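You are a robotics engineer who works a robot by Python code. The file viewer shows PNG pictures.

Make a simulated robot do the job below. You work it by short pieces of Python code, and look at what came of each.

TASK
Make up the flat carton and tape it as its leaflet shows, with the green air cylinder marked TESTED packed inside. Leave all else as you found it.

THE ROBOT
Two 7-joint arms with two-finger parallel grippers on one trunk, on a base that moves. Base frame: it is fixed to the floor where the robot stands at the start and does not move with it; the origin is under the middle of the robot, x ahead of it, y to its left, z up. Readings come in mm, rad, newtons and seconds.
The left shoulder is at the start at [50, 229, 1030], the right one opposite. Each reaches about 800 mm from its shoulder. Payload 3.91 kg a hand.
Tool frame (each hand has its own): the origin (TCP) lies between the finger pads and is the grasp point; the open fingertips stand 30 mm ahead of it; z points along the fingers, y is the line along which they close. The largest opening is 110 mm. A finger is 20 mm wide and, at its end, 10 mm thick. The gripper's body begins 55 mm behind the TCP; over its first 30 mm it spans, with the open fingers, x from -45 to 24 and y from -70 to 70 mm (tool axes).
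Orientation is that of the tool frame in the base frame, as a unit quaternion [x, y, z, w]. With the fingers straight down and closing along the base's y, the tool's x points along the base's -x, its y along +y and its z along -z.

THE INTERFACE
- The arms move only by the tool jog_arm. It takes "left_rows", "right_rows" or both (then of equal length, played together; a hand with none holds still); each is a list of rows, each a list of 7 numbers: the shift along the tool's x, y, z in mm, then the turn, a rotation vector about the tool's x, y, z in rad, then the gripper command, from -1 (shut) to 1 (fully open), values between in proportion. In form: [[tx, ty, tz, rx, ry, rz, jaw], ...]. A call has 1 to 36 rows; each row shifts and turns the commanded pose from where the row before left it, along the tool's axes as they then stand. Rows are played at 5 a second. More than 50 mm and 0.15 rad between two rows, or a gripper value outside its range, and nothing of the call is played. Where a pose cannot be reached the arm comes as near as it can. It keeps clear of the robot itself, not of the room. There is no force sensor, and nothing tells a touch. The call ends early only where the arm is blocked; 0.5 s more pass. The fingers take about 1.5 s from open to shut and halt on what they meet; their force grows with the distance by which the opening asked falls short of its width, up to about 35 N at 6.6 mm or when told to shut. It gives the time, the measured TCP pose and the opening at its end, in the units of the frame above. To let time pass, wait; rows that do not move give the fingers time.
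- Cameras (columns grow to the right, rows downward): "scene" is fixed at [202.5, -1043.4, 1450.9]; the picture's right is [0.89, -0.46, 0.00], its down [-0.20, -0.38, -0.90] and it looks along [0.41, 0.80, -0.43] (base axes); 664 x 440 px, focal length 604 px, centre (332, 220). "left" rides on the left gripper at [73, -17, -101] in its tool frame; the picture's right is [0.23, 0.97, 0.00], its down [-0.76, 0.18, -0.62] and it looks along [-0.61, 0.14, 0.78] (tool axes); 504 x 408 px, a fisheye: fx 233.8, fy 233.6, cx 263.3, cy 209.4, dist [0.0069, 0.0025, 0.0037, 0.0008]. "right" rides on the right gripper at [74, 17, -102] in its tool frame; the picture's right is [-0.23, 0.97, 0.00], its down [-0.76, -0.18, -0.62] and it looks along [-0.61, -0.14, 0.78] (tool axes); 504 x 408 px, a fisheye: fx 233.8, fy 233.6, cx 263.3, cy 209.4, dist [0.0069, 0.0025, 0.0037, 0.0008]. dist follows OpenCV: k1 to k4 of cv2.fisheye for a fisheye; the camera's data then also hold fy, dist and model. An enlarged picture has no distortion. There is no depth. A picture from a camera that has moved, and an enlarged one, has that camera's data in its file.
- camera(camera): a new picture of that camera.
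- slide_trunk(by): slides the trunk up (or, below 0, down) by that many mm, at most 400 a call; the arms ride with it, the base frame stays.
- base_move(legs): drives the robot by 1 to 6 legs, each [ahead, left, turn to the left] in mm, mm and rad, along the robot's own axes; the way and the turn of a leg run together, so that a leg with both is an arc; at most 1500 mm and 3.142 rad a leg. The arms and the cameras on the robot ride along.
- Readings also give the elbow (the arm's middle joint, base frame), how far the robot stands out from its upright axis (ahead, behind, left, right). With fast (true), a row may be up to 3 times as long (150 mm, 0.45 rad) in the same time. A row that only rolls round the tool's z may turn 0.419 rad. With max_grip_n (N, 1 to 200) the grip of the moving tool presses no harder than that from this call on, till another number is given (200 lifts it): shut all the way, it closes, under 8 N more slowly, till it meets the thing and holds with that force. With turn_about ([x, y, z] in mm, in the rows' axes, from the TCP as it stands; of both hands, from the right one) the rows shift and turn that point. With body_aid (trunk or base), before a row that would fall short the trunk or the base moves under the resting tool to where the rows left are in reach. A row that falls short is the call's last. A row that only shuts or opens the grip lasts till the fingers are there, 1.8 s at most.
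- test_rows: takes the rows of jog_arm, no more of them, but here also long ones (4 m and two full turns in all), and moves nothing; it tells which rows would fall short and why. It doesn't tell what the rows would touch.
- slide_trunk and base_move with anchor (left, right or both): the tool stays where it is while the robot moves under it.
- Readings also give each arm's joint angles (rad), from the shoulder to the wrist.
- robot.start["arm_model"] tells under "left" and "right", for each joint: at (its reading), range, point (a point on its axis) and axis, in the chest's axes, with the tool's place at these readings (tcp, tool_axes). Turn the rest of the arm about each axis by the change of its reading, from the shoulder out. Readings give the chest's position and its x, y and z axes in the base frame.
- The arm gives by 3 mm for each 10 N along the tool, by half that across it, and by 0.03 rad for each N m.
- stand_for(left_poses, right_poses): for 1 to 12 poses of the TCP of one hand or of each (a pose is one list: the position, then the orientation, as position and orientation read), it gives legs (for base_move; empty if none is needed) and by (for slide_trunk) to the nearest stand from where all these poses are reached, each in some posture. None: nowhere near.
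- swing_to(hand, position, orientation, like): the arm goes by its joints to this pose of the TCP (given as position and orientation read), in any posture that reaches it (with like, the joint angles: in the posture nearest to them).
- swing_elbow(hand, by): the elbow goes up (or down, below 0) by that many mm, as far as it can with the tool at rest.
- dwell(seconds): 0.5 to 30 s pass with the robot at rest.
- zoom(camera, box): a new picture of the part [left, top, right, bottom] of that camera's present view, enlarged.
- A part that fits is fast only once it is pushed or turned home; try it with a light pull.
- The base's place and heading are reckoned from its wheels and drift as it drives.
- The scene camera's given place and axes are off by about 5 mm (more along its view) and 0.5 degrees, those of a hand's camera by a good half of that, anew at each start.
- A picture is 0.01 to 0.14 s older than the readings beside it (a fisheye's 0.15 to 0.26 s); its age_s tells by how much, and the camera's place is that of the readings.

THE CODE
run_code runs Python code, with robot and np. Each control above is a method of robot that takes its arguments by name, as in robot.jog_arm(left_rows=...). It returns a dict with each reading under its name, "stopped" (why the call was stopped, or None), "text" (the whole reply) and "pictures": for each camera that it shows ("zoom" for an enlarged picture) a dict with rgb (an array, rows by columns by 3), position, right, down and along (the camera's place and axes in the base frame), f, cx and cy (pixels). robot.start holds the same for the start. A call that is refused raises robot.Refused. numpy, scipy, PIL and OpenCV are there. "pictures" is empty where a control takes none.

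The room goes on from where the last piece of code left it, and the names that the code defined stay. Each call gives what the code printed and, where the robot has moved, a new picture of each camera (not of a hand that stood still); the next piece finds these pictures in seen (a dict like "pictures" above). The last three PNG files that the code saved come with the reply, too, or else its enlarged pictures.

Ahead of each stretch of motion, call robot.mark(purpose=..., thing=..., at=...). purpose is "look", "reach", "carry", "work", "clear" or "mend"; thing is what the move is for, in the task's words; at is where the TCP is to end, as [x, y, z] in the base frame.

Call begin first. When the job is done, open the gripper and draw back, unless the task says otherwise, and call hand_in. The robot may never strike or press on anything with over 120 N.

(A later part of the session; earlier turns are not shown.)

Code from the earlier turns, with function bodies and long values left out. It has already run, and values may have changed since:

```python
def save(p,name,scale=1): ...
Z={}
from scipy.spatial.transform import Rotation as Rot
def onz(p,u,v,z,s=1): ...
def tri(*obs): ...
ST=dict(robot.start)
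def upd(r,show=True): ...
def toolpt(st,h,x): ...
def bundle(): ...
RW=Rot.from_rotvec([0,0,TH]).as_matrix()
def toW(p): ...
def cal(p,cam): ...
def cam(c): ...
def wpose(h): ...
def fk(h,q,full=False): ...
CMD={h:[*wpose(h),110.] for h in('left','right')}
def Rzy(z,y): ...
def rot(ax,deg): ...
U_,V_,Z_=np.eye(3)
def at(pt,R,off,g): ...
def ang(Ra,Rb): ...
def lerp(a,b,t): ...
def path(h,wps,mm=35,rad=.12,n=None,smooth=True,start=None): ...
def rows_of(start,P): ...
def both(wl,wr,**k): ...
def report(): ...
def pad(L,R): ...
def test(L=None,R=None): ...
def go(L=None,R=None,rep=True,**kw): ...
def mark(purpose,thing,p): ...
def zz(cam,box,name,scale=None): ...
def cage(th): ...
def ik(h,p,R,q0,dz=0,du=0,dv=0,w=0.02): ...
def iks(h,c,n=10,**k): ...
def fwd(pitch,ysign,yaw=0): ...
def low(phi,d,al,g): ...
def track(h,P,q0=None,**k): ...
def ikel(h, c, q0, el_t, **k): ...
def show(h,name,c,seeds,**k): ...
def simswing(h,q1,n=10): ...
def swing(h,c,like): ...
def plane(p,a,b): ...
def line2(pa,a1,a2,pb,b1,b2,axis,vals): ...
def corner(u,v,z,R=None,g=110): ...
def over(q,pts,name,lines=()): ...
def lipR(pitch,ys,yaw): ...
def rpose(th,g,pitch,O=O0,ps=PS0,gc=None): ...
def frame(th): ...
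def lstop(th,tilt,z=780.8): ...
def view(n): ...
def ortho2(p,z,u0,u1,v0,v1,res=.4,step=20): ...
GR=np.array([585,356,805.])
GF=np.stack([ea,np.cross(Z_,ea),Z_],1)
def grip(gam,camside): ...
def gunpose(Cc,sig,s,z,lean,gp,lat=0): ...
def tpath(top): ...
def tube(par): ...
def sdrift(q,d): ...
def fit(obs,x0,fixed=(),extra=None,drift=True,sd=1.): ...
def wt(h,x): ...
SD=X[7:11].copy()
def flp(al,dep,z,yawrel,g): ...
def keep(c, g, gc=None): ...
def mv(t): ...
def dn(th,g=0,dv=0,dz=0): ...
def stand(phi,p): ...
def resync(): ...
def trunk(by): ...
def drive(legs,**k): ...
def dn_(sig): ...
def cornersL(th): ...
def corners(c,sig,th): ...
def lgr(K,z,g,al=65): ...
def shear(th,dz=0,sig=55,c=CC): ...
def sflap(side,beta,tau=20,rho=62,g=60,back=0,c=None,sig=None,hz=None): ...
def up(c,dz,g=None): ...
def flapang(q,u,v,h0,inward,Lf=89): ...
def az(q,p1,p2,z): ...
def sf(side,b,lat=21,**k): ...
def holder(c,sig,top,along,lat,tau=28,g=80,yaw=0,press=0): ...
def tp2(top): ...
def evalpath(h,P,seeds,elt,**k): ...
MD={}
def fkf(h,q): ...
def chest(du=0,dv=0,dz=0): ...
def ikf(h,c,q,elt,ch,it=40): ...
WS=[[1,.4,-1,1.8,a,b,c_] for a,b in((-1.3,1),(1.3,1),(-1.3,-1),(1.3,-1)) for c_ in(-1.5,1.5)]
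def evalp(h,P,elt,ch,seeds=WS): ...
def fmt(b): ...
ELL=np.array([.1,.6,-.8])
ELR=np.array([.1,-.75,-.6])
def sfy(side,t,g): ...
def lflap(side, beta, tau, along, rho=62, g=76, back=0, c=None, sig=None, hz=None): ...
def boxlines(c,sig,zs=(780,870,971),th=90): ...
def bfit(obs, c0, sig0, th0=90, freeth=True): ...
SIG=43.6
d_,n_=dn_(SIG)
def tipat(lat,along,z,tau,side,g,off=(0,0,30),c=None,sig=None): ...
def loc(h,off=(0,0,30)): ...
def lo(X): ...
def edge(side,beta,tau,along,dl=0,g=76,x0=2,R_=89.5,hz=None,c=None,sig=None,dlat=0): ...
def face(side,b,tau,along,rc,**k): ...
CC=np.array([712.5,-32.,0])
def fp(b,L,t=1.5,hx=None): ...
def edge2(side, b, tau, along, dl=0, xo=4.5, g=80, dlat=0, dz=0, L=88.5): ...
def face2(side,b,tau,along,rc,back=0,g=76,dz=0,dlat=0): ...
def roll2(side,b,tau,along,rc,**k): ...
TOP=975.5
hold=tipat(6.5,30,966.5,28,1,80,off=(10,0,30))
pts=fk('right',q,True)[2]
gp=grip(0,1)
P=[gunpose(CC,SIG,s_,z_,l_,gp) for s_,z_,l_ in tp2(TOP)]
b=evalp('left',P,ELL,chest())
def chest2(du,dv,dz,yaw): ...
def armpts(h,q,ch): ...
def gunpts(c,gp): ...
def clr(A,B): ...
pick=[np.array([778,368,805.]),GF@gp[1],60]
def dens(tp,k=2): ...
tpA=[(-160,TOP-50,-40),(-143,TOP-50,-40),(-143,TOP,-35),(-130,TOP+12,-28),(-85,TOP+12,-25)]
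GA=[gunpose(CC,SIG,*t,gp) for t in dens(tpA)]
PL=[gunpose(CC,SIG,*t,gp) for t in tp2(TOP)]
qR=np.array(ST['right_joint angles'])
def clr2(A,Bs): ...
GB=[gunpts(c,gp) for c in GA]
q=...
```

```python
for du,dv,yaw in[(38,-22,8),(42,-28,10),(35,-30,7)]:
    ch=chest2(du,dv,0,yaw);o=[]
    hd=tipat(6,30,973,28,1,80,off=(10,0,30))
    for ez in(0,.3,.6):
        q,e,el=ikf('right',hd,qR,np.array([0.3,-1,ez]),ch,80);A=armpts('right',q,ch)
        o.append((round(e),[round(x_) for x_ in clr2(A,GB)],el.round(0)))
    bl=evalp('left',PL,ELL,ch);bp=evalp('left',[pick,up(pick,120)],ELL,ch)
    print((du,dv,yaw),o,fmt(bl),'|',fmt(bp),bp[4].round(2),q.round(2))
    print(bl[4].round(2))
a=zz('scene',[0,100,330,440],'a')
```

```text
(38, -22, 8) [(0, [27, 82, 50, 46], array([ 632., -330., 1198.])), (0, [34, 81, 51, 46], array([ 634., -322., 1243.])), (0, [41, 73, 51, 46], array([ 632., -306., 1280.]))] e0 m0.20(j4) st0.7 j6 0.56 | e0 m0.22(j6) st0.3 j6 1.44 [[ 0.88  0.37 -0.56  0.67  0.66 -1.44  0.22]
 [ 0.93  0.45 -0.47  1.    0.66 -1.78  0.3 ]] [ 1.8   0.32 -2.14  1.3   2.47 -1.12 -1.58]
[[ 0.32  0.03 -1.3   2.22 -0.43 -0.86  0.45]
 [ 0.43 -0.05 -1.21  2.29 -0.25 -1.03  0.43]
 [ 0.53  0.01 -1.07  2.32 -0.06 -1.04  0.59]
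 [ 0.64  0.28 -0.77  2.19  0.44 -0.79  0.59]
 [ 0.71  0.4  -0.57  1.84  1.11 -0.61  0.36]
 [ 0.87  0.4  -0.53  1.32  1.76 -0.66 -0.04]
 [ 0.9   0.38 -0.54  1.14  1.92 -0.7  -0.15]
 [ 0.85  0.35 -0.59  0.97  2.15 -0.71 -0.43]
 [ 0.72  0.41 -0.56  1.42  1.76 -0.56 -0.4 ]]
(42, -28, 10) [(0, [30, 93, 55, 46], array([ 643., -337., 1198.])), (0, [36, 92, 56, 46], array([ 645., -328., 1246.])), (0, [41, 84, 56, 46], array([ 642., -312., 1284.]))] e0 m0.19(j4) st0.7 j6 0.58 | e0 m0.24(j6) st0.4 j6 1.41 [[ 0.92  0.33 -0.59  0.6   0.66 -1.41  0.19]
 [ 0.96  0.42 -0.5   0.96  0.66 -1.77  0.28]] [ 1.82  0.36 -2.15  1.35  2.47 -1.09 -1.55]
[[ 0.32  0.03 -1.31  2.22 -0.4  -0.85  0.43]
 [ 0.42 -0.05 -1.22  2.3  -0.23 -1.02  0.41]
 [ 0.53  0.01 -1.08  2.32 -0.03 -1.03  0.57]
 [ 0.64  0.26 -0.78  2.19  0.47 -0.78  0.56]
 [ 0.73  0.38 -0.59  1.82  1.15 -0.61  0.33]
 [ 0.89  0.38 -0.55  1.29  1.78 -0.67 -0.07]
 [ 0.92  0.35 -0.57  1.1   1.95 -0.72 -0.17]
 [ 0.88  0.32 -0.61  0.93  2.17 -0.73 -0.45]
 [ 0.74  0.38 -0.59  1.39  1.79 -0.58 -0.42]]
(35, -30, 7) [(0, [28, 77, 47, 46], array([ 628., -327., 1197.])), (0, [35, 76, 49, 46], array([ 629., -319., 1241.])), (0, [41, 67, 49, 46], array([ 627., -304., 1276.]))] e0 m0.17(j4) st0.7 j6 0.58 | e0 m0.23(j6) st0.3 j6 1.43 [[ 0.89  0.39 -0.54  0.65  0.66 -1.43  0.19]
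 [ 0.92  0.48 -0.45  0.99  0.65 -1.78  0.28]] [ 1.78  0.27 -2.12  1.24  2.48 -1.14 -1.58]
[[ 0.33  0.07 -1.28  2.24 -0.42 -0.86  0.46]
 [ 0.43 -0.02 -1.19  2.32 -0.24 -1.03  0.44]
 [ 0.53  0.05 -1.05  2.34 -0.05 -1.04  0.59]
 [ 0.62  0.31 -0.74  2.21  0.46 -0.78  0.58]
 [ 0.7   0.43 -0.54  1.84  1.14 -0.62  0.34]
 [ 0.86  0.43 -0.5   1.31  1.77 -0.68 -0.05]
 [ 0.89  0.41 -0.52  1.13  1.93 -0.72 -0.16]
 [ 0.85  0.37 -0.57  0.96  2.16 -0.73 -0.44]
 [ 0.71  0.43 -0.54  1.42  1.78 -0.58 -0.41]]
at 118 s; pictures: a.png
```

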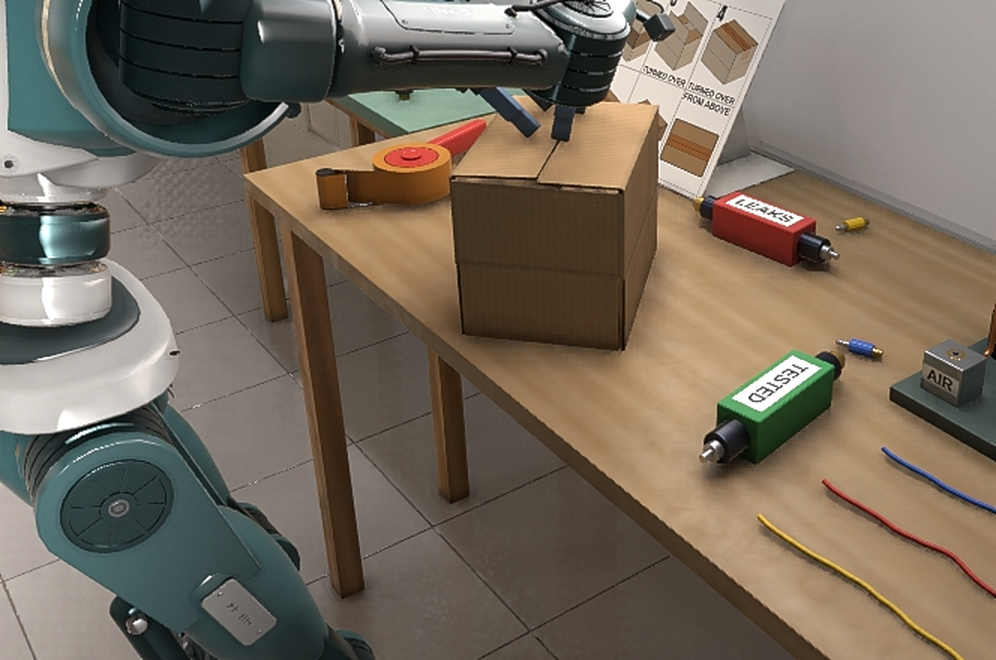

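```python
def pose7(c): return [float(x) for x in np.r_[RW@c[0],Rot.from_matrix(RW@c[1]).as_quat()]]
def back(c,du,dv,yaw,dz=0):
    c0=chest()[0];Rm=rot(Z_,-yaw);return [c0+Rm@(c[0]-c0-[du,dv,dz]),Rm@c[1],c[2]]
for mv in[(0,0,0),(38,-22,8),(20,-22,12),(10,-10,14)]:
    Q=[back(gunpose(CC,SIG,*t,gp),*mv) for t in tpA]
    o=robot.stand_for(left_poses=[pose7(c) for c in Q]);print(mv,o['text'])
    print(robot.test_rows(left_rows=rows_of(CMD['left'],[up(CMD['left'],100),Q[0]]))['text'])
```

```text
(0, 0, 0) legs: [[0.0, -75.0, 0.0]]
by: 0.0
left hand would fall short: row 2 (row 2: the arm would meet the robot's body; short by 54.0 mm and 0.576 rad; another posture of the arm reaches the last pose; with body_aid the robot looks for a place from which the rows are in reach)
(38, -22, 8) legs: [[-75.0, -75.0, 0.0]]
by: -100.0
left hand would fall short: row 2 (row 2: the arm would meet the robot's body; short by 61.0 mm and 0.541 rad; the last pose is in reach with the trunk moved by -250.0 mm; with body_aid the robot looks for a place from which the rows are in reach)
(20, -22, 12) legs: [[0.0, -75.0, 0.0]]
by: 0.0
left hand would fall short: row 2 (row 2: the arm would meet the other arm; short by 66.0 mm and 0.559 rad; another posture of the arm reaches the last pose; with body_aid the robot looks for a place from which the rows are in reach)
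(10, -10, 14) legs: [[0.0, -75.0, 0.0]]
by: 0.0
left hand would fall short: row 2 (row 2: the arm would meet the other arm; short by 107.0 mm and 0.838 rad; another posture of the arm reaches the last pose; with body_aid the robot looks for a place from which the rows are in reach)
at 118 s; pictures: scene
```

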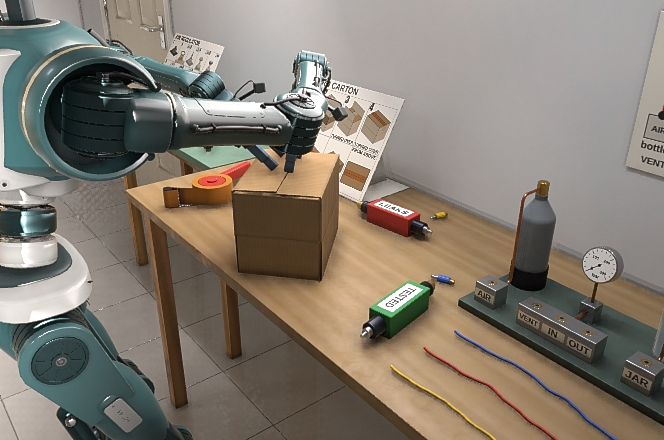

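```python
def okp(cl,mv,cr=None):
    k=dict(left_poses=[pose7(back(cl,*mv))])
    if cr is not None: k['right_poses']=[pose7(back(cr,*mv))]
    o=robot.stand_for(**k);return (not o.get('legs')) and abs(o.get('by') or 0)<1 and o.get('legs') is not None
hd=tipat(6,30,973,28,1,80,off=(10,0,30))
tpB=tpA+[(-30,TOP+12,-15)]
import time;t0=time.time()
for mv in[(0,0,0),(38,-22,8),(20,-22,12),(20,-60,8),(10,-60,12),(0,-75,0),(20,-80,5),(0,0,0,-60),(20,-30,10,-60),(20,-30,10,55)]:
    print(mv,''.join('+' if okp(gunpose(CC,SIG,*t,gp),mv) else '-' for t in tpB),''.join('+' if okp(gunpose(CC,SIG,*t,gp),mv,hd) else '-' for t in tpB),round(time.time()-t0))
```

```text
(0, 0, 0) ++---- ------ 6
(38, -22, 8) -+--+- ------ 11
(20, -22, 12) ++---- ------ 17
(20, -60, 8) +++++- ------ 23
(10, -60, 12) ++-+-- ------ 30
(0, -75, 0) ++++++ ------ 36
(20, -80, 5) ++++++ ------ 42
(0, 0, 0, -60) --+++- ------ 49
(20, -30, 10, -60) ---+++ ------ 56
(20, -30, 10, 55) +++-+- ------ 62
at 118 s; pictures: scene
```

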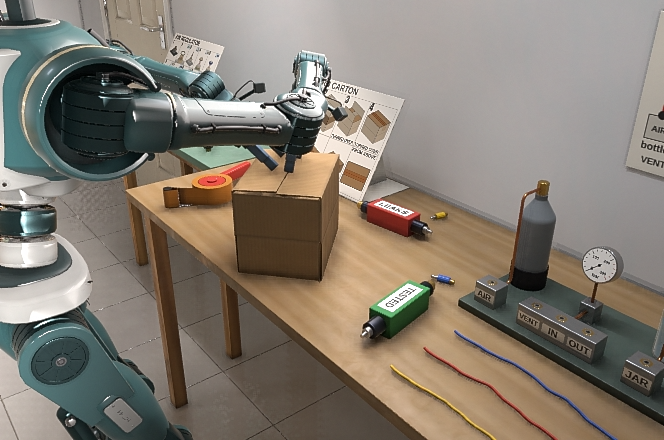

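```python
def handpts(c,h='left',g=24):
    Pw,Rw=c[0],c[1]
    S=[(Pw+Rw@[0,0,-190],52),(Pw+Rw@[0,0,-130],42)]+[(Pw+Rw@[0,y,-80],32) for y in(-45,0,45)]+[(Pw+Rw@[-28,0,-75],22),(Pw+Rw@[83,17 if h=='right' else -17,-112],20)]+[(Pw+Rw@[0,y,z],12) for y in(-g/2-5,g/2+5) for z in(-35,-10,18)]
    return np.array([s[0] for s in S]),np.array([s[1] for s in S])
A0=armpts('right',np.array(ST['right_joint angles']),chest())
res={(0,0,0):'++----',(38,-22,8):'-+--+-',(20,-22,12):'++----',(20,-60,8):'+++++-',(10,-60,12):'++-+--',(0,-75,0):'++++++',(20,-80,5):'++++++',(0,0,0,-60):'--+++-',(20,-30,10,-60):'---+++',(20,-30,10,55):'+++-+-'}
c0=chest()[0]
for mv,rs in res.items():
    o=[]
    for t,ch_ in zip(tpB,rs):
        c=back(gunpose(CC,SIG,*t,gp),*mv);w_=c[0]-190*c[1][:,2]-c0
        o.append('%s %d w%s'%(ch_,clr(A0,handpts(c,g=77)),w_.round(0).astype(int).tolist()))
    print(mv,' | '.join(o))
```

```text
(0, 0, 0) + 15 w[196, -38, -123] | + 13 w[208, -27, -123] | - -19 w[219, -16, -66] | - -19 w[245, 9, -47] | - -21 w[285, 47, -45] | - -26 w[349, 108, -42]
(38, -22, 8) - 20 w[154, -38, -123] | + 22 w[168, -28, -123] | - -21 w[180, -19, -66] | - -18 w[209, 2, -47] | + -9 w[254, 34, -45] | - -26 w[326, 85, -42]
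(20, -22, 12) + 4 w[168, -52, -123] | + 3 w[183, -44, -123] | - -31 w[196, -35, -66] | - -41 w[226, -17, -47] | - -39 w[273, 12, -45] | - -39 w[348, 58, -42]
(20, -60, 8) + 31 w[177, -3, -123] | + 33 w[191, 7, -123] | + 0 w[203, 16, -66] | + 6 w[232, 37, -47] | + -5 w[277, 69, -45] | - -19 w[349, 120, -42]
(10, -60, 12) + 19 w[186, -17, -123] | + 24 w[200, -8, -123] | - -19 w[214, 0, -66] | + -12 w[244, 18, -47] | - -29 w[291, 47, -45] | - -41 w[366, 94, -42]
(0, -75, 0) + 56 w[196, 37, -123] | + 56 w[208, 48, -123] | + 34 w[219, 59, -66] | + 30 w[245, 84, -47] | + 26 w[285, 122, -45] | + 22 w[349, 183, -42]
(20, -80, 5) + 48 w[178, 26, -123] | + 54 w[192, 37, -123] | + 33 w[204, 47, -66] | + 28 w[232, 69, -47] | + 18 w[275, 103, -45] | + 0 w[344, 158, -42]
(0, 0, 0, -60) - -31 w[196, -38, -63] | - -21 w[208, -27, -63] | + 1 w[219, -16, -6] | + 12 w[245, 9, 13] | + 5 w[285, 47, 15] | - -15 w[349, 108, 18]
(20, -30, 10, -60) - -32 w[171, -39, -63] | - -26 w[186, -29, -63] | - -17 w[198, -21, -6] | + 12 w[228, -1, 13] | + 7 w[274, 29, 15] | + -9 w[348, 78, 18]
(20, -30, 10, 55) + 54 w[171, -39, -178] | + 56 w[186, -29, -178] | + 16 w[198, -21, -121] | - 2 w[228, -1, -102] | + 6 w[274, 29, -100] | - -8 w[348, 78, -97]
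at 118 s; pictures: none, as the robot has not moved
```

```python
tpA=[(-156,TOP-55,-35),(-145,TOP-55,-35),(-145,TOP-3,-33),(-132,TOP+12,-28),(-100,TOP+12,-24)]
GA=[gunpose(CC,SIG,*t,gp) for t in dens(tpA)]
GB=[]
for c in GA:
    g_,h_=gunpts(c,gp),handpts(c);GB.append((np.r_[g_[0],h_[0]],np.r_[g_[1],h_[1]]))
out=[]
for du,dv,yaw in[(0,0,0),(20,0,0),(20,-30,0),(15,-30,6),(10,-20,10),(20,-50,5),(15,-50,10),(10,0,10)]:
    ch=chest2(du,dv,0,yaw);wx=(ch[1].T@(GA[0][0]-190*GA[0][1][:,2]-ch[0]))[0]
    sh=ch[0]+ch[1]@[50,229,0];pk=np.linalg.norm(pick[0]+[0,0,190]-sh)
    o=[]
    for tau,al in((28,30),(28,-15),(36,-15)):
        hd=tipat(6,al,973,tau,1,80,off=(10,0,30));best=None
        for ez in(0,.3,.6):
            q,e,el=ikf('right',hd,qR,np.array([0.3,-1,ez]),ch,80);v=min(clr2(armpts('right',q,ch),GB))
            if e<2 and(best is None or v>best[0]): best=(round(v),ez)
        o.append(best)
    print((du,dv,yaw),'wristx',round(wx),'pick',round(pk),o)
```

```text
(0, 0, 0) wristx 210 pick 589 [(8, 0.3), (17, 0), (16, 0.6)]
(20, 0, 0) wristx 190 pick 572 [(27, 0.3), (17, 0), (16, 0.6)]
(20, -30, 0) wristx 190 pick 581 [(28, 0.3), (17, 0), (16, 0.6)]
(15, -30, 6) wristx 194 pick 605 [(40, 0.3), (17, 0), (16, 0.6)]
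(10, -20, 10) wristx 196 pick 620 [(44, 0.3), (17, 0), (16, 0.6)]
(20, -50, 5) wristx 191 pick 604 [(41, 0.6), (17, 0), (16, 0.6)]
(15, -50, 10) wristx 196 pick 625 [(48, 0.6), (17, 0), (16, 0.6)]
(10, 0, 10) wristx 192 pick 615 [(39, 0.3), (17, 0), (16, 0.6)]
at 118 s; pictures: none, as the robot has not moved
```

```python
keep={h:[CMD[h][0].copy(),CMD[h][1].copy(),CMD[h][2]] for h in CMD};before={h:wpose(h) for h in CMD}
mark('reach','tape gun (stand for taping)',CMD['right'])
r_=upd(robot.base_move(legs=[[19.5,-22.7,float(np.radians(4))]],anchor='both'))
print(r_['text'][:600]);report()
for h in CMD: print(h,(wpose(h)[0]-before[h][0]).round(1))
print(chest()[0],ST['robot x, y, heading'])
l=zz('left',[150,100,400,260],'l');s=zz('scene',[230,110,370,250],'s')
```

```text
clock: 119.5
left_position: [684.7, 150.0, 1002.7]
left_orientation: [0.878, -0.285, 0.365, 0.119]
left_finger_gap: 76.6
left_joint angles: [1.314, 0.744, -1.564, 2.021, -2.218, 0.801, 0.586]
left_elbow: [407.1, 475.8, 1160.1]
right_position: [728.9, 116.5, 1004.9]
right_orientation: [0.946, -0.309, -0.089, -0.03]
right_finger_gap: 80.5
right_joint angles: [1.319, 0.188, -1.267, 1.234, 1.431, -1.665, -1.255]
right_elbow: [642.6, -179.1, 1150.7]
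trunk travel left (down, up): [-443.0, 60.0]
robot x, y, heading: [238.6, -4.1, 0.247]
stands out: [581.0, 295.0, 482.0, 339.0]
chest position: [235.9,
left [ 700.5   24.3 1002.7] err [ 1.7 -1.6  1.7] rot [-0.015 -0.013  0.001] gap 76.6 q [ 1.31  0.74 -1.56  2.02 -2.22  0.8   0.59] elb [ 486.  395. 1160.]
right [ 738.   -16.6 1004.9] err [-0.9 -0.4  4. ] rot [ 0.011  0.008 -0.003] gap 80.5 q [ 1.32  0.19 -1.27  1.23  1.43 -1.66 -1.25] elb [ 600. -292. 1151.]
left [ 0.8 -2.   0. ]
right [-0.1 -0.1 -0.3]
[ 231.074  -47.777 1223.4  ] [238.6, -4.1, 0.247]
at 120 s; pictures: scene, l.png, s.png
```

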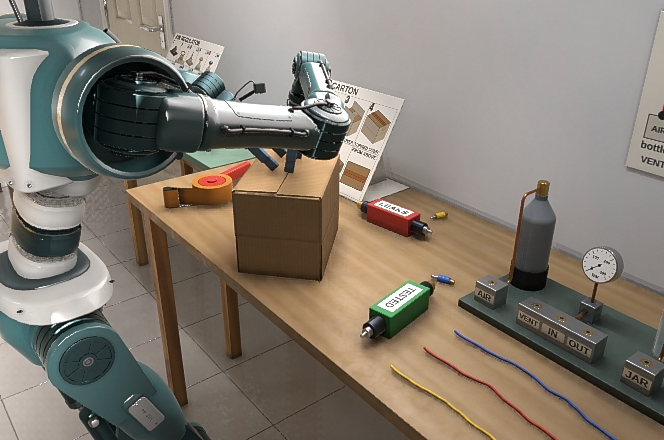

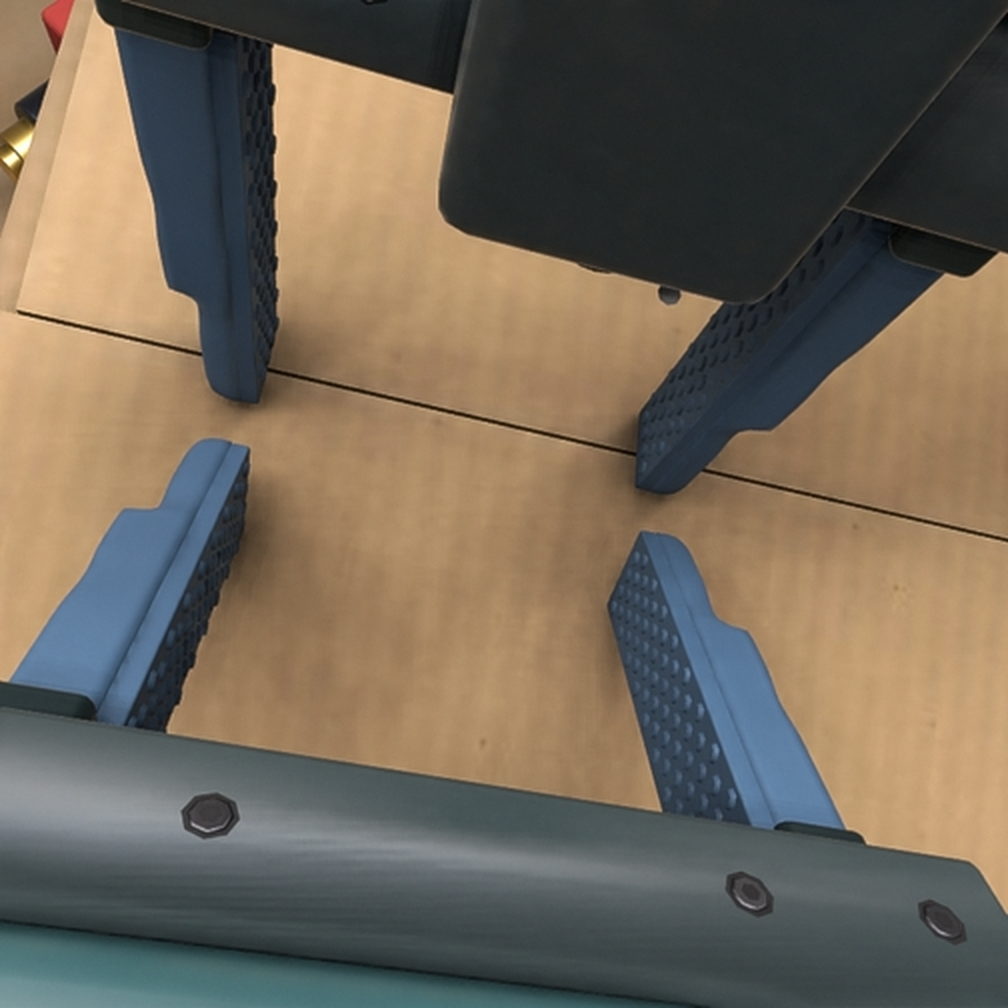

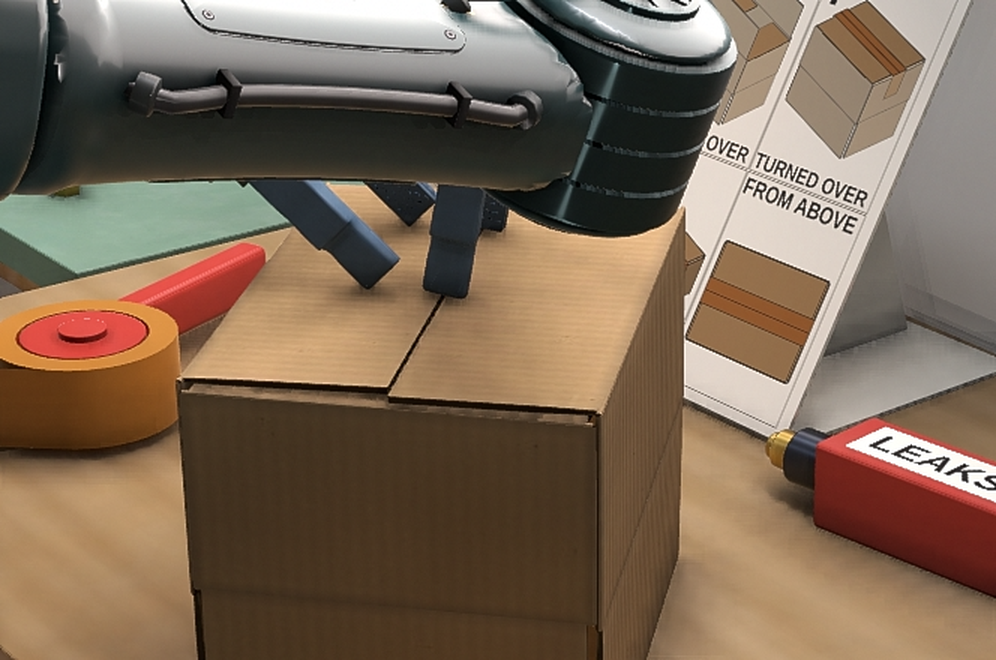

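```python
hold=tipat(7.5,30,966,28,1,80,off=(10,0,30))
e0=CMD['right'][0]+CMD['right'][1]@[10,0,30];e1=hold[0]+hold[1]@[10,0,30]
R=[at(e0+(e1-e0)*t,lerp(CMD['right'],hold,t)[1],[10,0,30],80) for t in(.15,.35,.6,.85,1)]
c=CMD['left']
L=[c]*4+[[c[0]+[0,0,5]-1*n_,c[1],76],[c[0]+[0,0,14]-4*n_,c[1],76]]
L+=path('left',[tipat(-75,45,1030,36,-1,72),tipat(-165,90,1075,24,-1,66)],start=L[-1],mm=40)
test(L,R)
mark('clear','carton long flaps (right hand keeps them shut)',L[-1])
go(L,R)
l=zz('left',[150,60,400,260],'l');s=zz('scene',[230,110,370,250],'s');print(loc('right',(10,0,30)))
```

```text
every row is in reach
left [ 656.1  157.6 1103.2] err [ 0.6 -0.8  0.8] rot [-0.017 -0.01   0.003] gap 71.4 q [ 1.62  1.04 -1.46  2.09 -1.55  1.26  0.19] elb [ 417.  454. 1230.]
right [ 743.6  -20.1 1004.8] err [0.6 0.5 7.6] rot [ 0.011  0.008 -0.001] gap 80.5 q [ 1.24  0.2  -1.14  1.07  1.61 -1.66 -1.43] elb [ 593. -294. 1134.]
[  7.2  30.8 973.7]
at 122 s; pictures: scene, right, left, l.png, s.png
```

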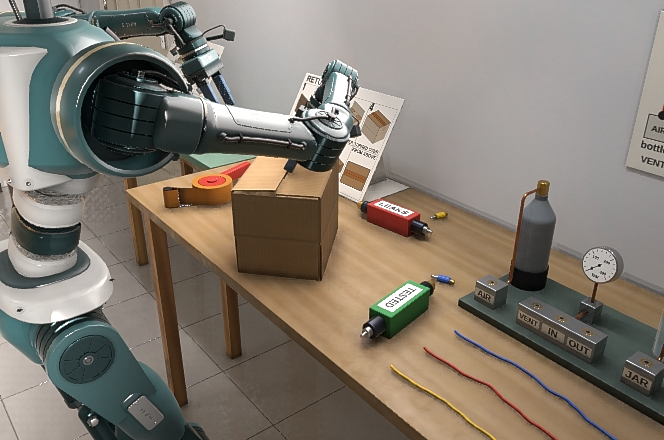

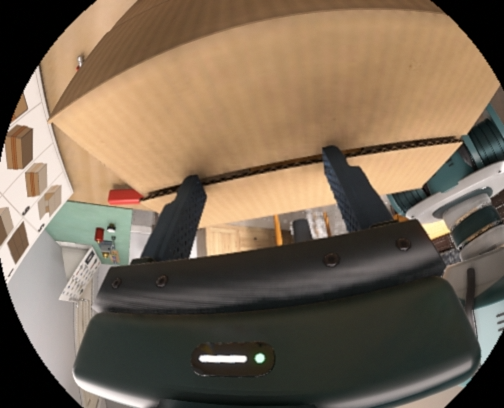

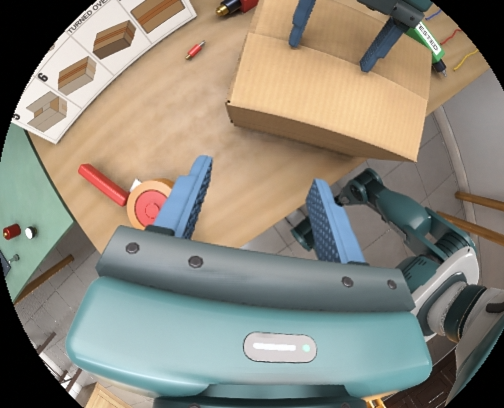

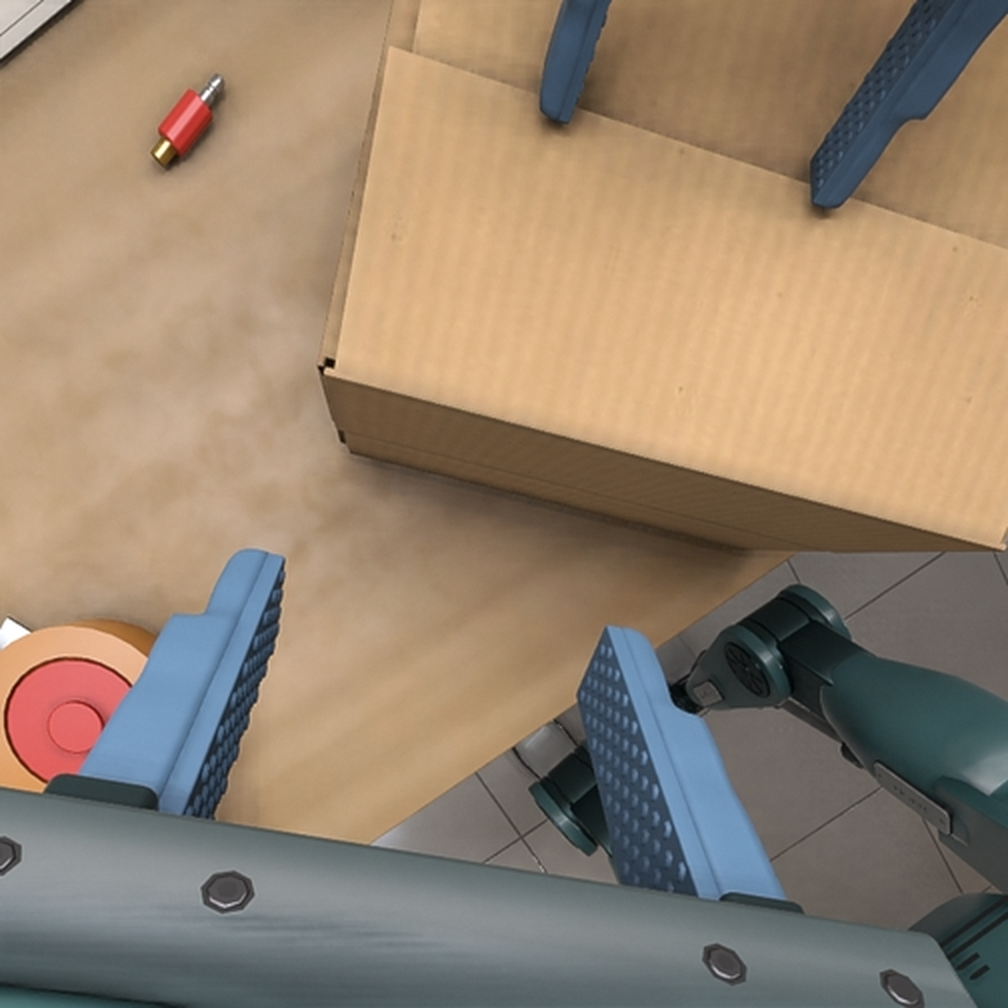

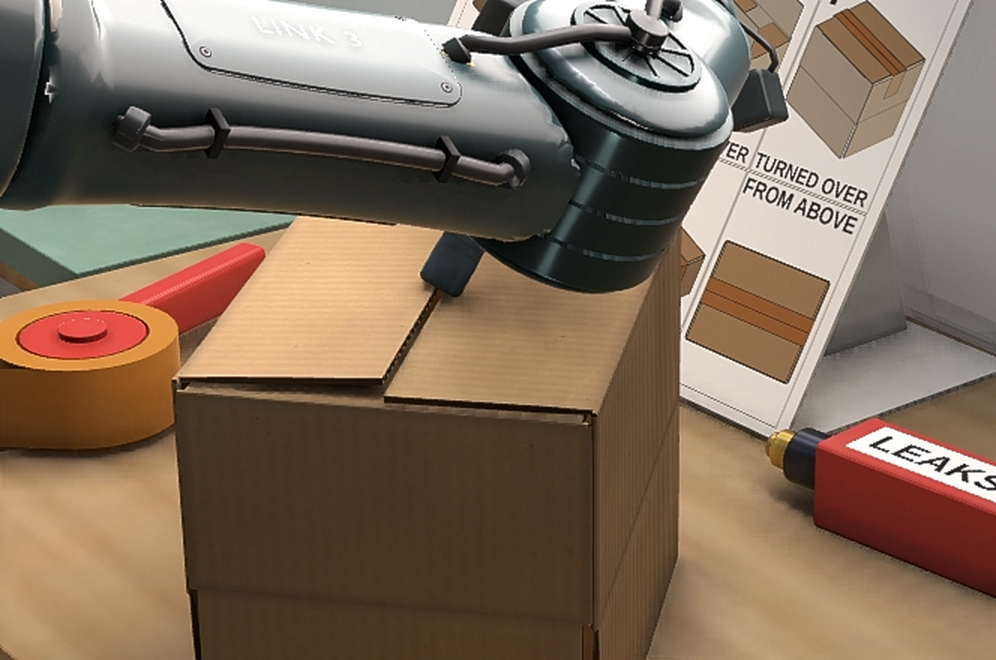

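```python
pre=up(pick,130)
b=evalp('left',[pre,pick],ELL,chest());print(fmt(b),b[4].round(2),b[5].round(0))
def sims(h,q1,n=10):
    q0=np.array(ST[h+'_joint angles']);o='right' if h=='left' else 'left';ch=chest();Ao=armpts(o,np.array(ST[o+'_joint angles']),ch)
    for t in np.linspace(0,1,n+1):
        q=q0+(np.array(q1)-q0)*t;P,Rt,pts,_=fkf(h,q);A=armpts(h,q,ch)
        print((ch[0]+ch[1]@P).round(0),(ch[1]@Rt)[:,2].round(2),'elb',(ch[0]+ch[1]@pts[3]).round(0),'clr',round(clr(A,Ao)),'low',round((A[0][:,2]-A[1]).min()))
sims('left',b[4][0])
g1=zz('left',[60,150,200,260],'g1')
over(g1,[GR+[0,0,28],np.array([705,333,835.]),np.array([745,357,825.]),np.array([855,392,825.]),np.array([778,368,825.])],'g1')
```

```text
e0 m0.21(j6) st0.4 j6 1.42 [[ 0.91  0.51 -0.4   1.    0.65 -1.8   0.29]
 [ 0.87  0.42 -0.51  0.64  0.65 -1.42  0.2 ]] [[ 483.  344. 1073.]
 [ 488.  317. 1055.]]
[ 656.  157. 1102.] [ 0.29 -0.31 -0.91] elb [ 420.  453. 1236.] clr 160 low 1074
[ 687.   96. 1153.] [ 0.32 -0.66 -0.68] elb [ 434.  445. 1226.] clr 109 low 1115
[ 726.   65. 1226.] [ 0.4  -0.86 -0.33] elb [ 447.  435. 1214.] clr 105 low 1156
[ 776.   78. 1302.] [ 0.53 -0.84  0.05] elb [ 458.  426. 1200.] clr 126 low 1142
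[ 831.  134. 1354.] [ 0.71 -0.62  0.34] elb [ 468.  416. 1184.] clr 201 low 1126
[ 883.  220. 1363.] [ 0.87 -0.26  0.43] elb [ 476.  405. 1167.] clr 254 low 1109
[ 919.  313. 1318.] [0.95 0.13 0.27] elb [ 481.  393. 1150.] clr 283 low 1092
[ 927.  385. 1228.] [ 0.91  0.41 -0.08] elb [ 485.  382. 1131.] clr 287 low 1073
[ 903.  419. 1115.] [ 0.72  0.47 -0.51] elb [ 487.  370. 1112.] clr 292 low 1054
[ 850.  410. 1008.] [ 0.39  0.31 -0.87] elb [ 486.  357. 1092.] clr 298 low 971
[778. 368. 935.] [-0.  0. -1.] elb [ 483.  344. 1073.] clr 268 low 905
at 122 s; pictures: g1.png
```

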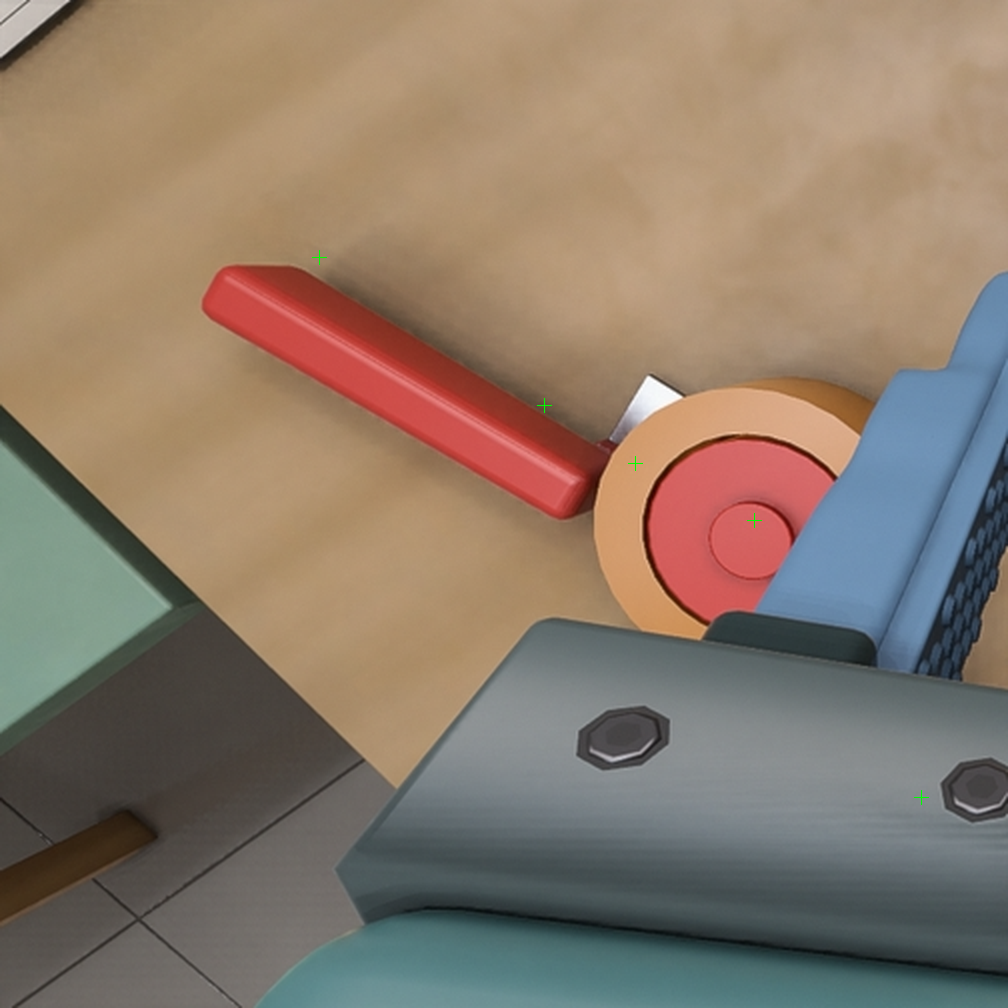

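```python
g2=zz('scene',[155,150,265,215],'g2')
over(sdrift(g2,SD),[GR+[0,0,28],np.array([705,333,835.]),np.array([745,357,825.]),np.array([855,392,825.]),np.array([778,368,825.])],'g2')
print(list(Z.keys()))
```

```text
['a', 'b', 'c', 'd', 'e', 'f', 'g', 'h', 'l1', 'l2', 'r1', 'l3', 'r2', 's1', 'gunS', 'ra', 'rb', 'rc', 's', 'l', 'a2', 'r', 's2', 'g1', 'g2']
at 122 s; pictures: g2.png
```

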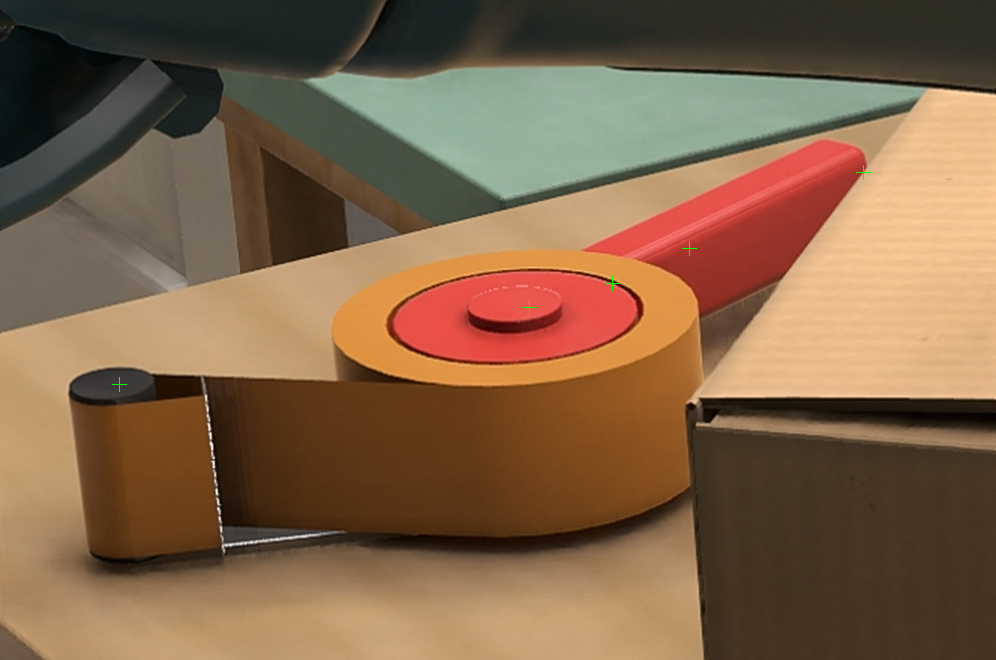

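```python
G2=sdrift(g2,SD)
print('handle end',tri((G2,843,148),(g1,222,287)),'hub',tri((G2,516,304),(g1,751,540)))
for z in(815,822,828,835): print(z,onz(g1,222,287,z).round(0),onz(g1,567,497,z).round(0),az(g1,(567,497),(222,287),z),onz(g1,751,540,z).round(0),onz(G2,843,148,z).round(0),onz(G2,112,385,z).round(0))
print(g1['position'],G2['position'])
for k in('gunS','l3','l2','l1'): print(k,Z[k]['cam'],np.round(Z[k]['position']))
```

```text
handle end (array([867.4, 426.9, 819.9]), [0.3, 0.3]) hub (array([701.5, 337.7, 835.4]), [1.5, 1.5])
815 [869. 430. 815.] [751. 390. 815.] (np.float64(18.8), array([751., 390., 815.]), array([869., 430., 815.]), np.float64(125.1)) [701. 348. 815.] [874. 438. 815.] [599. 398. 815.]
822 [866. 426. 822.] [750. 386. 822.] (np.float64(18.8), array([750., 386., 822.]), array([866., 426., 822.]), np.float64(123.0)) [701. 345. 822.] [865. 422. 822.] [593. 382. 822.]
828 [864. 422. 828.] [749. 383. 828.] (np.float64(18.8), array([749., 383., 828.]), array([864., 422., 828.]), np.float64(121.2)) [700. 342. 828.] [857. 408. 828.] [588. 368. 828.]
835 [861. 417. 835.] [748. 379. 835.] (np.float64(18.8), array([748., 379., 835.]), array([861., 417., 835.]), np.float64(119.1)) [700. 339. 835.] [848. 392. 835.] [581. 352. 835.]
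[ 688.505  151.969 1232.906] [   28.974 -1056.187  1458.955]
gunS scene [   24. -1060.  1457.]
Traceback (most recent call last):
  File "code123", line 5, in <module>
    for k in('gunS','l3','l2','l1'): print(k,Z[k]['cam'],np.round(Z[k]['position']))
                                             ~~~~^^^^^^^
KeyError: 'cam'
at 122 s; pictures: none, as the robot has not moved
```

```python
GR=np.array([584.,359,807]);GF=rot(Z_,-10.2)
HD=rot(Z_,18.8)@U_;H0=np.array([750.,387,807])
def grip2(gam,s=22,zt=817):
    z=-Z_*np.cos(np.radians(gam))-HD*np.sin(np.radians(gam));R=Rzy(z,rot(Z_,18.8)@V_)
    mid=H0+HD*s;p=mid+z*((zt-807)/z[2]);return [p,R,56]
def rel(c): return GF.T@(c[0]-GR),GF.T@c[1]
def gunpts(c,gp):
    F=c[1]@gp[1].T;o=c[0]-F@gp[0]
    S=[([0,0,z],13) for z in(-15,15)]+[([119+35*np.cos(t),35*np.sin(t),z],19) for t in np.arange(0,6.2,.78) for z in(-10,10)]+[([165+95*t,61+53*t,0],17) for t in np.linspace(0,1,6)]+[([50,0,z],20) for z in(-10,10)]
    return np.array([o+F@s[0] for s in S]),np.array([s[1] for s in S])
tpF=[(-156,TOP-55,-35),(-145,TOP-55,-35),(-145,TOP-3,-33),(-132,TOP+12,-28),(-100,TOP+12,-24),(-30,TOP+12,-20),(50,TOP+12,-8),(130,TOP+12,12),(146,TOP,22),(146,TOP-70,26),(146,TOP-70,5)]
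ch=chest();qR=np.array(ST['right_joint angles'])
q,e,el=ikf('right',[*wpose('right'),80],qR,np.array([0.3,-1,.3]),ch,80);AR=armpts('right',q,ch);print(el.round(0))
for gam in(0,-10,-18,-25):
    pk=grip2(gam);gp=rel(pk);PL=[gunpose(CC,SIG,*t,gp) for t in tpF]
    bl=evalp('left',PL,ELL,ch);bp=evalp('left',[up(pk,110),pk],ELL,ch)
    wx=(ch[1].T@(PL[0][0]-190*PL[0][1][:,2]-ch[0]))
    print(gam,gp[0].round(0),fmt(bl),'|',fmt(bp),'wrist',wx.round(0),'clr',[round(min(clr(AR,gunpts(c,gp)),clr(AR,handpts(c)))) for c in PL[:6]])
    print('  cam',[lo(c[0]+c[1]@[83,-17,-112]).round(0).tolist() for c in (PL[1],PL[-2],PL[-1])]);print('  ',bl[4][[0,3,6,-2,-1]].round(2).tolist())
```

```text
[ 606. -301. 1236.]
0 [178.  68.  10.] e0 m0.15(j4) st0.7 j6 0.61 | e0 m0.23(j6) st0.3 j6 1.46 wrist [ 198.    8. -121.] clr [55, 59, 55, 53, 49, -6]
  cam [[-122.0, -200.0, 1020.0], [-122.0, 207.0, 1002.0], [-122.0, 168.0, 1017.0]]
   [[0.36, 0.15, -1.2, 2.28, -0.36, -0.85, 0.54], [0.53, 0.13, -1.0, 2.36, -0.03, -1.02, 0.54], [0.64, 0.47, -0.51, 1.93, 1.03, -0.62, 0.2], [0.82, 0.41, -0.53, 0.93, 2.19, -0.75, -0.57], [0.7, 0.47, -0.48, 1.33, 1.9, -0.61, -0.56]]
-10 [176.  67.  10.] e0 m0.20(j4) st0.8 j6 0.38 | e0 m0.32(j6) st0.3 j6 1.38 wrist [ 202.    8. -156.] clr [55, 59, 55, 53, 49, -6]
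  cam [[-106.0, -198.0, 1001.0], [-106.0, 191.0, 990.0], [-106.0, 157.0, 1001.0]]
   [[0.32, 0.2, -1.22, 2.21, -0.63, -0.6, 0.77], [0.46, 0.18, -1.04, 2.32, -0.25, -0.75, 0.67], [0.57, 0.46, -0.55, 1.94, 0.91, -0.38, 0.25], [0.74, 0.42, -0.54, 1.04, 2.38, -0.54, -0.73], [0.64, 0.46, -0.52, 1.35, 2.19, -0.43, -0.86]]
-18 [175.  66.  10.] e1 m0.01(j5) st1.2 j6 0.14 | e0 m0.42(j6) st0.3 j6 1.28 wrist [ 208.    5. -183.] clr [55, 59, 55, 53, 49, -6]
  cam [[-91.0, -196.0, 987.0], [-91.0, 179.0, 982.0], [-91.0, 149.0, 989.0]]
   [[0.31, 0.22, -1.23, 2.13, 2.13, 0.45, -2.01], [0.42, 0.21, -1.07, 2.26, 2.63, 0.56, -2.27], [0.66, 0.59, -0.78, 1.91, 2.85, 0.14, -1.6], [0.69, 0.41, -0.57, 1.1, 2.68, -0.4, -1.01], [0.61, 0.45, -0.55, 1.35, 2.64, -0.34, -1.31]]
-25 [174.  65.  10.] e0 m0.32(j4) st0.5 j6 0.06 | e0 m0.51(j6) st0.3 j6 1.18 wrist [ 216.   -0. -206.] clr [55, 59, 55, 53, 50, -6]
  cam [[-76.0, -195.0, 976.0], [-76.0, 171.0, 976.0], [-76.0, 144.0, 981.0]]
   [[0.3, 0.23, -1.24, 2.05, -1.48, -0.41, 1.58], [0.4, 0.22, -1.09, 2.2, -0.88, -0.44, 1.2], [0.51, 0.43, -0.63, 1.88, -0.54, -0.06, 1.61], [0.66, 0.4, -0.6, 1.12, -0.02, 0.33, 1.69], [0.59, 0.43, -0.59, 1.33, 0.01, 0.35, 1.32]]
at 122 s; pictures: none, as the robot has not moved
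```

```python
from scipy.optimize import minimize
pk=grip2(-3);gp=rel(pk);pre=up(pk,105)
bp=evalp('left',[pre,pk],ELL,ch);q2=bp[4][0];q0=np.array(ST['left_joint angles']);print(q2.round(2))
def tcps(qa,qb,n=8): return np.array([ch[0]+ch[1]@fkf('left',qa+(qb-qa)*t)[0] for t in np.linspace(0,1,n+1)])
def dev(T):
    a,b=T[0],T[-1];u=(b-a)/np.linalg.norm(b-a);t=np.clip((T-a)@u,0,np.linalg.norm(b-a));return np.linalg.norm(T-a-t[:,None]*u,axis=1).max()
def cost(q1):
    Ta,Tb=tcps(q0,q1),tcps(q1,q2);T=np.r_[Ta,Tb[1:]]
    return np.linalg.norm(np.diff(T,axis=0),axis=1).sum()+3*max(0,1085-Ta[:,2].min())+3*max(0,T[:,0].max()-860)+60*(np.abs(q1-q0).max()+np.abs(q2-q1).max())+10*(np.linalg.norm(q1-q0)+np.linalg.norm(q2-q1))
rg=MD['left'][7]
best=min((minimize(cost,q0+(q2-q0)*t,bounds=[(a+.2,b-.2) for a,b in rg],method='L-BFGS-B') for t in(.3,.5,.7)),key=lambda o:o.fun)
q1=best.x;Ta,Tb=tcps(q0,q1),tcps(q1,q2);print(q1.round(2),round(best.fun),dev(Ta).round(),dev(Tb).round(),dev(tcps(q0,q2)).round())
print(np.r_[Ta,Tb[1:]].round(0))
```

```text
[ 0.84  0.55 -0.35  1.04  0.63 -1.74  0.24]
[ 0.66  1.39 -0.93  2.   -0.16 -0.14  0.21] 929 47.0 164.0 352.0
[[ 656.  157. 1102.]
 [ 646.  131. 1099.]
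 [ 644.  116. 1106.]
 [ 652.  113. 1118.]
 [ 668.  124. 1129.]
 [ 690.  150. 1134.]
 [ 712.  189. 1129.]
 [ 730.  237. 1112.]
 [ 737.  292. 1085.]
 [ 783.  346. 1101.]
 [ 813.  399. 1106.]
 [ 827.  445. 1095.]
 [ 830.  476. 1068.]
 [ 824.  488. 1031.]
 [ 810.  477.  989.]
 [ 792.  444.  950.]
 [ 770.  394.  922.]]
at 122 s; pictures: none, as the robot has not moved
```

```python
def fkw(h,q):
    c_=chest();P,Rt,_,_=fkf(h,np.array(q));return [c_[0]+c_[1]@P,c_[1]@Rt,CMD[h][2]]
mark('reach','tape gun',pre)
swing('left',fkw('left',q1),q1)
swing('left',pre,q2)
l=zz('left',[0,0,504,408],'l')
```

```text
left [ 737.4  291.8 1085.3] err [ 0.6 -0.2  0.3] rot [ 0.001 -0.001  0.005] gap 66.6 q [ 0.77  1.41 -1.04  2.02 -0.21 -0.15  0.29] elb [ 294.  492. 1182.]
right [ 743.6  -20.1 1004.7] err [0.6 0.5 7.5] rot [ 0.011  0.008 -0.001] gap 80.5 q [ 1.25  0.2  -1.13  1.08  1.62 -1.67 -1.43] elb [ 593. -296. 1134.]
left [769.6 393.7 922.1] err [-0.7 -0.2  0.1] rot [-0.001 -0.003 -0.004] gap 66.6 q [ 0.84  0.56 -0.36  1.06  0.64 -1.75  0.25] elb [ 466.  358. 1059.]
right [ 743.6  -20.1 1004.9] err [0.6 0.5 7.7] rot [ 0.011  0.008 -0.001] gap 80.5 q [ 1.25  0.2  -1.13  1.07  1.62 -1.67 -1.43] elb [ 593. -296. 1134.]
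at 127 s; pictures: scene, left, l.png
```

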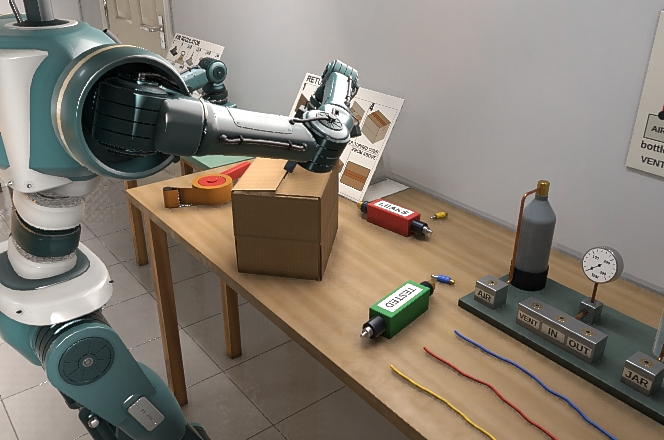

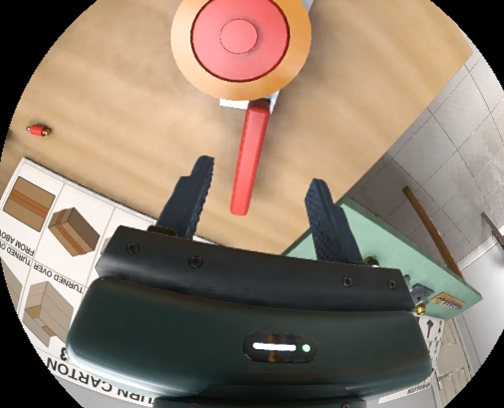

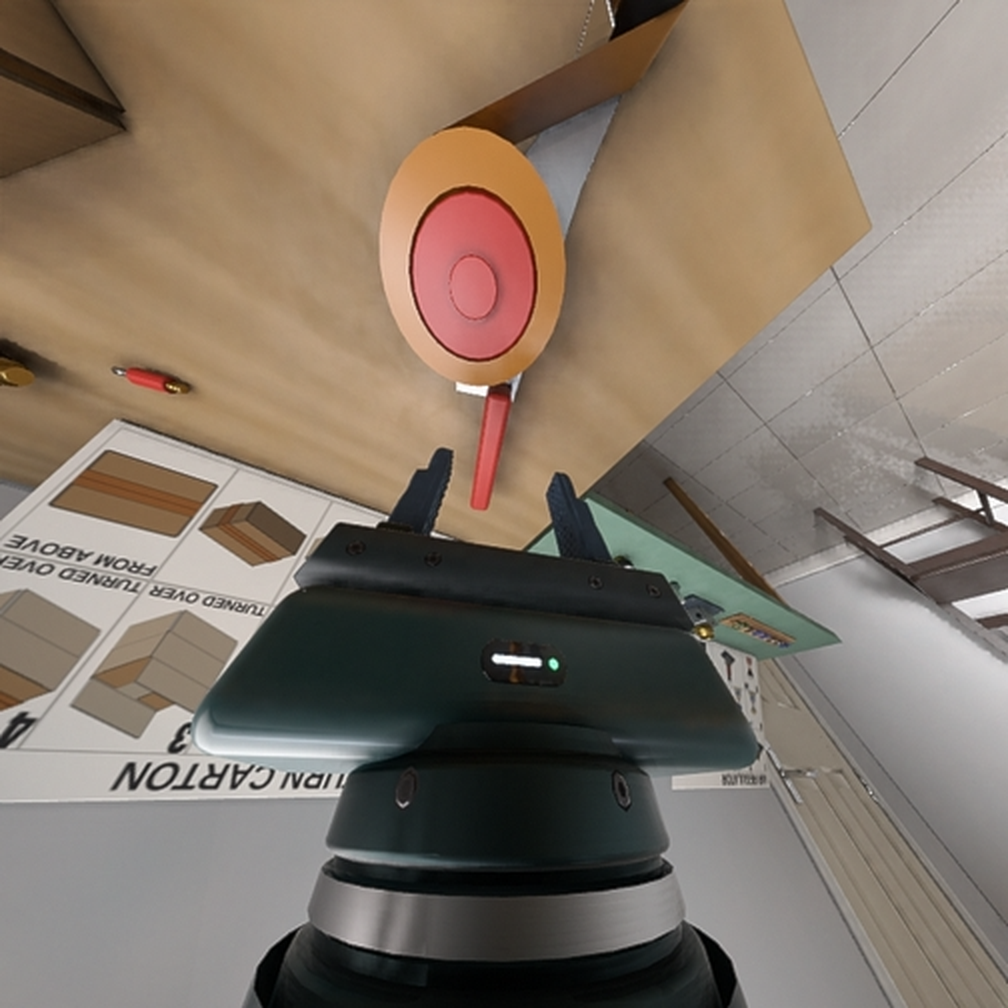

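```python
g3=zz('left',[190,60,320,225],'g3');g4=zz('left',[200,-0,400,110],'g4')
lc=cam('left')
im=ortho2(lc,820,660,900,290,470,res=.25,step=20);save(im,'o.png')
```

```text
at 127 s; pictures: g3.png, g4.png, o.png
```

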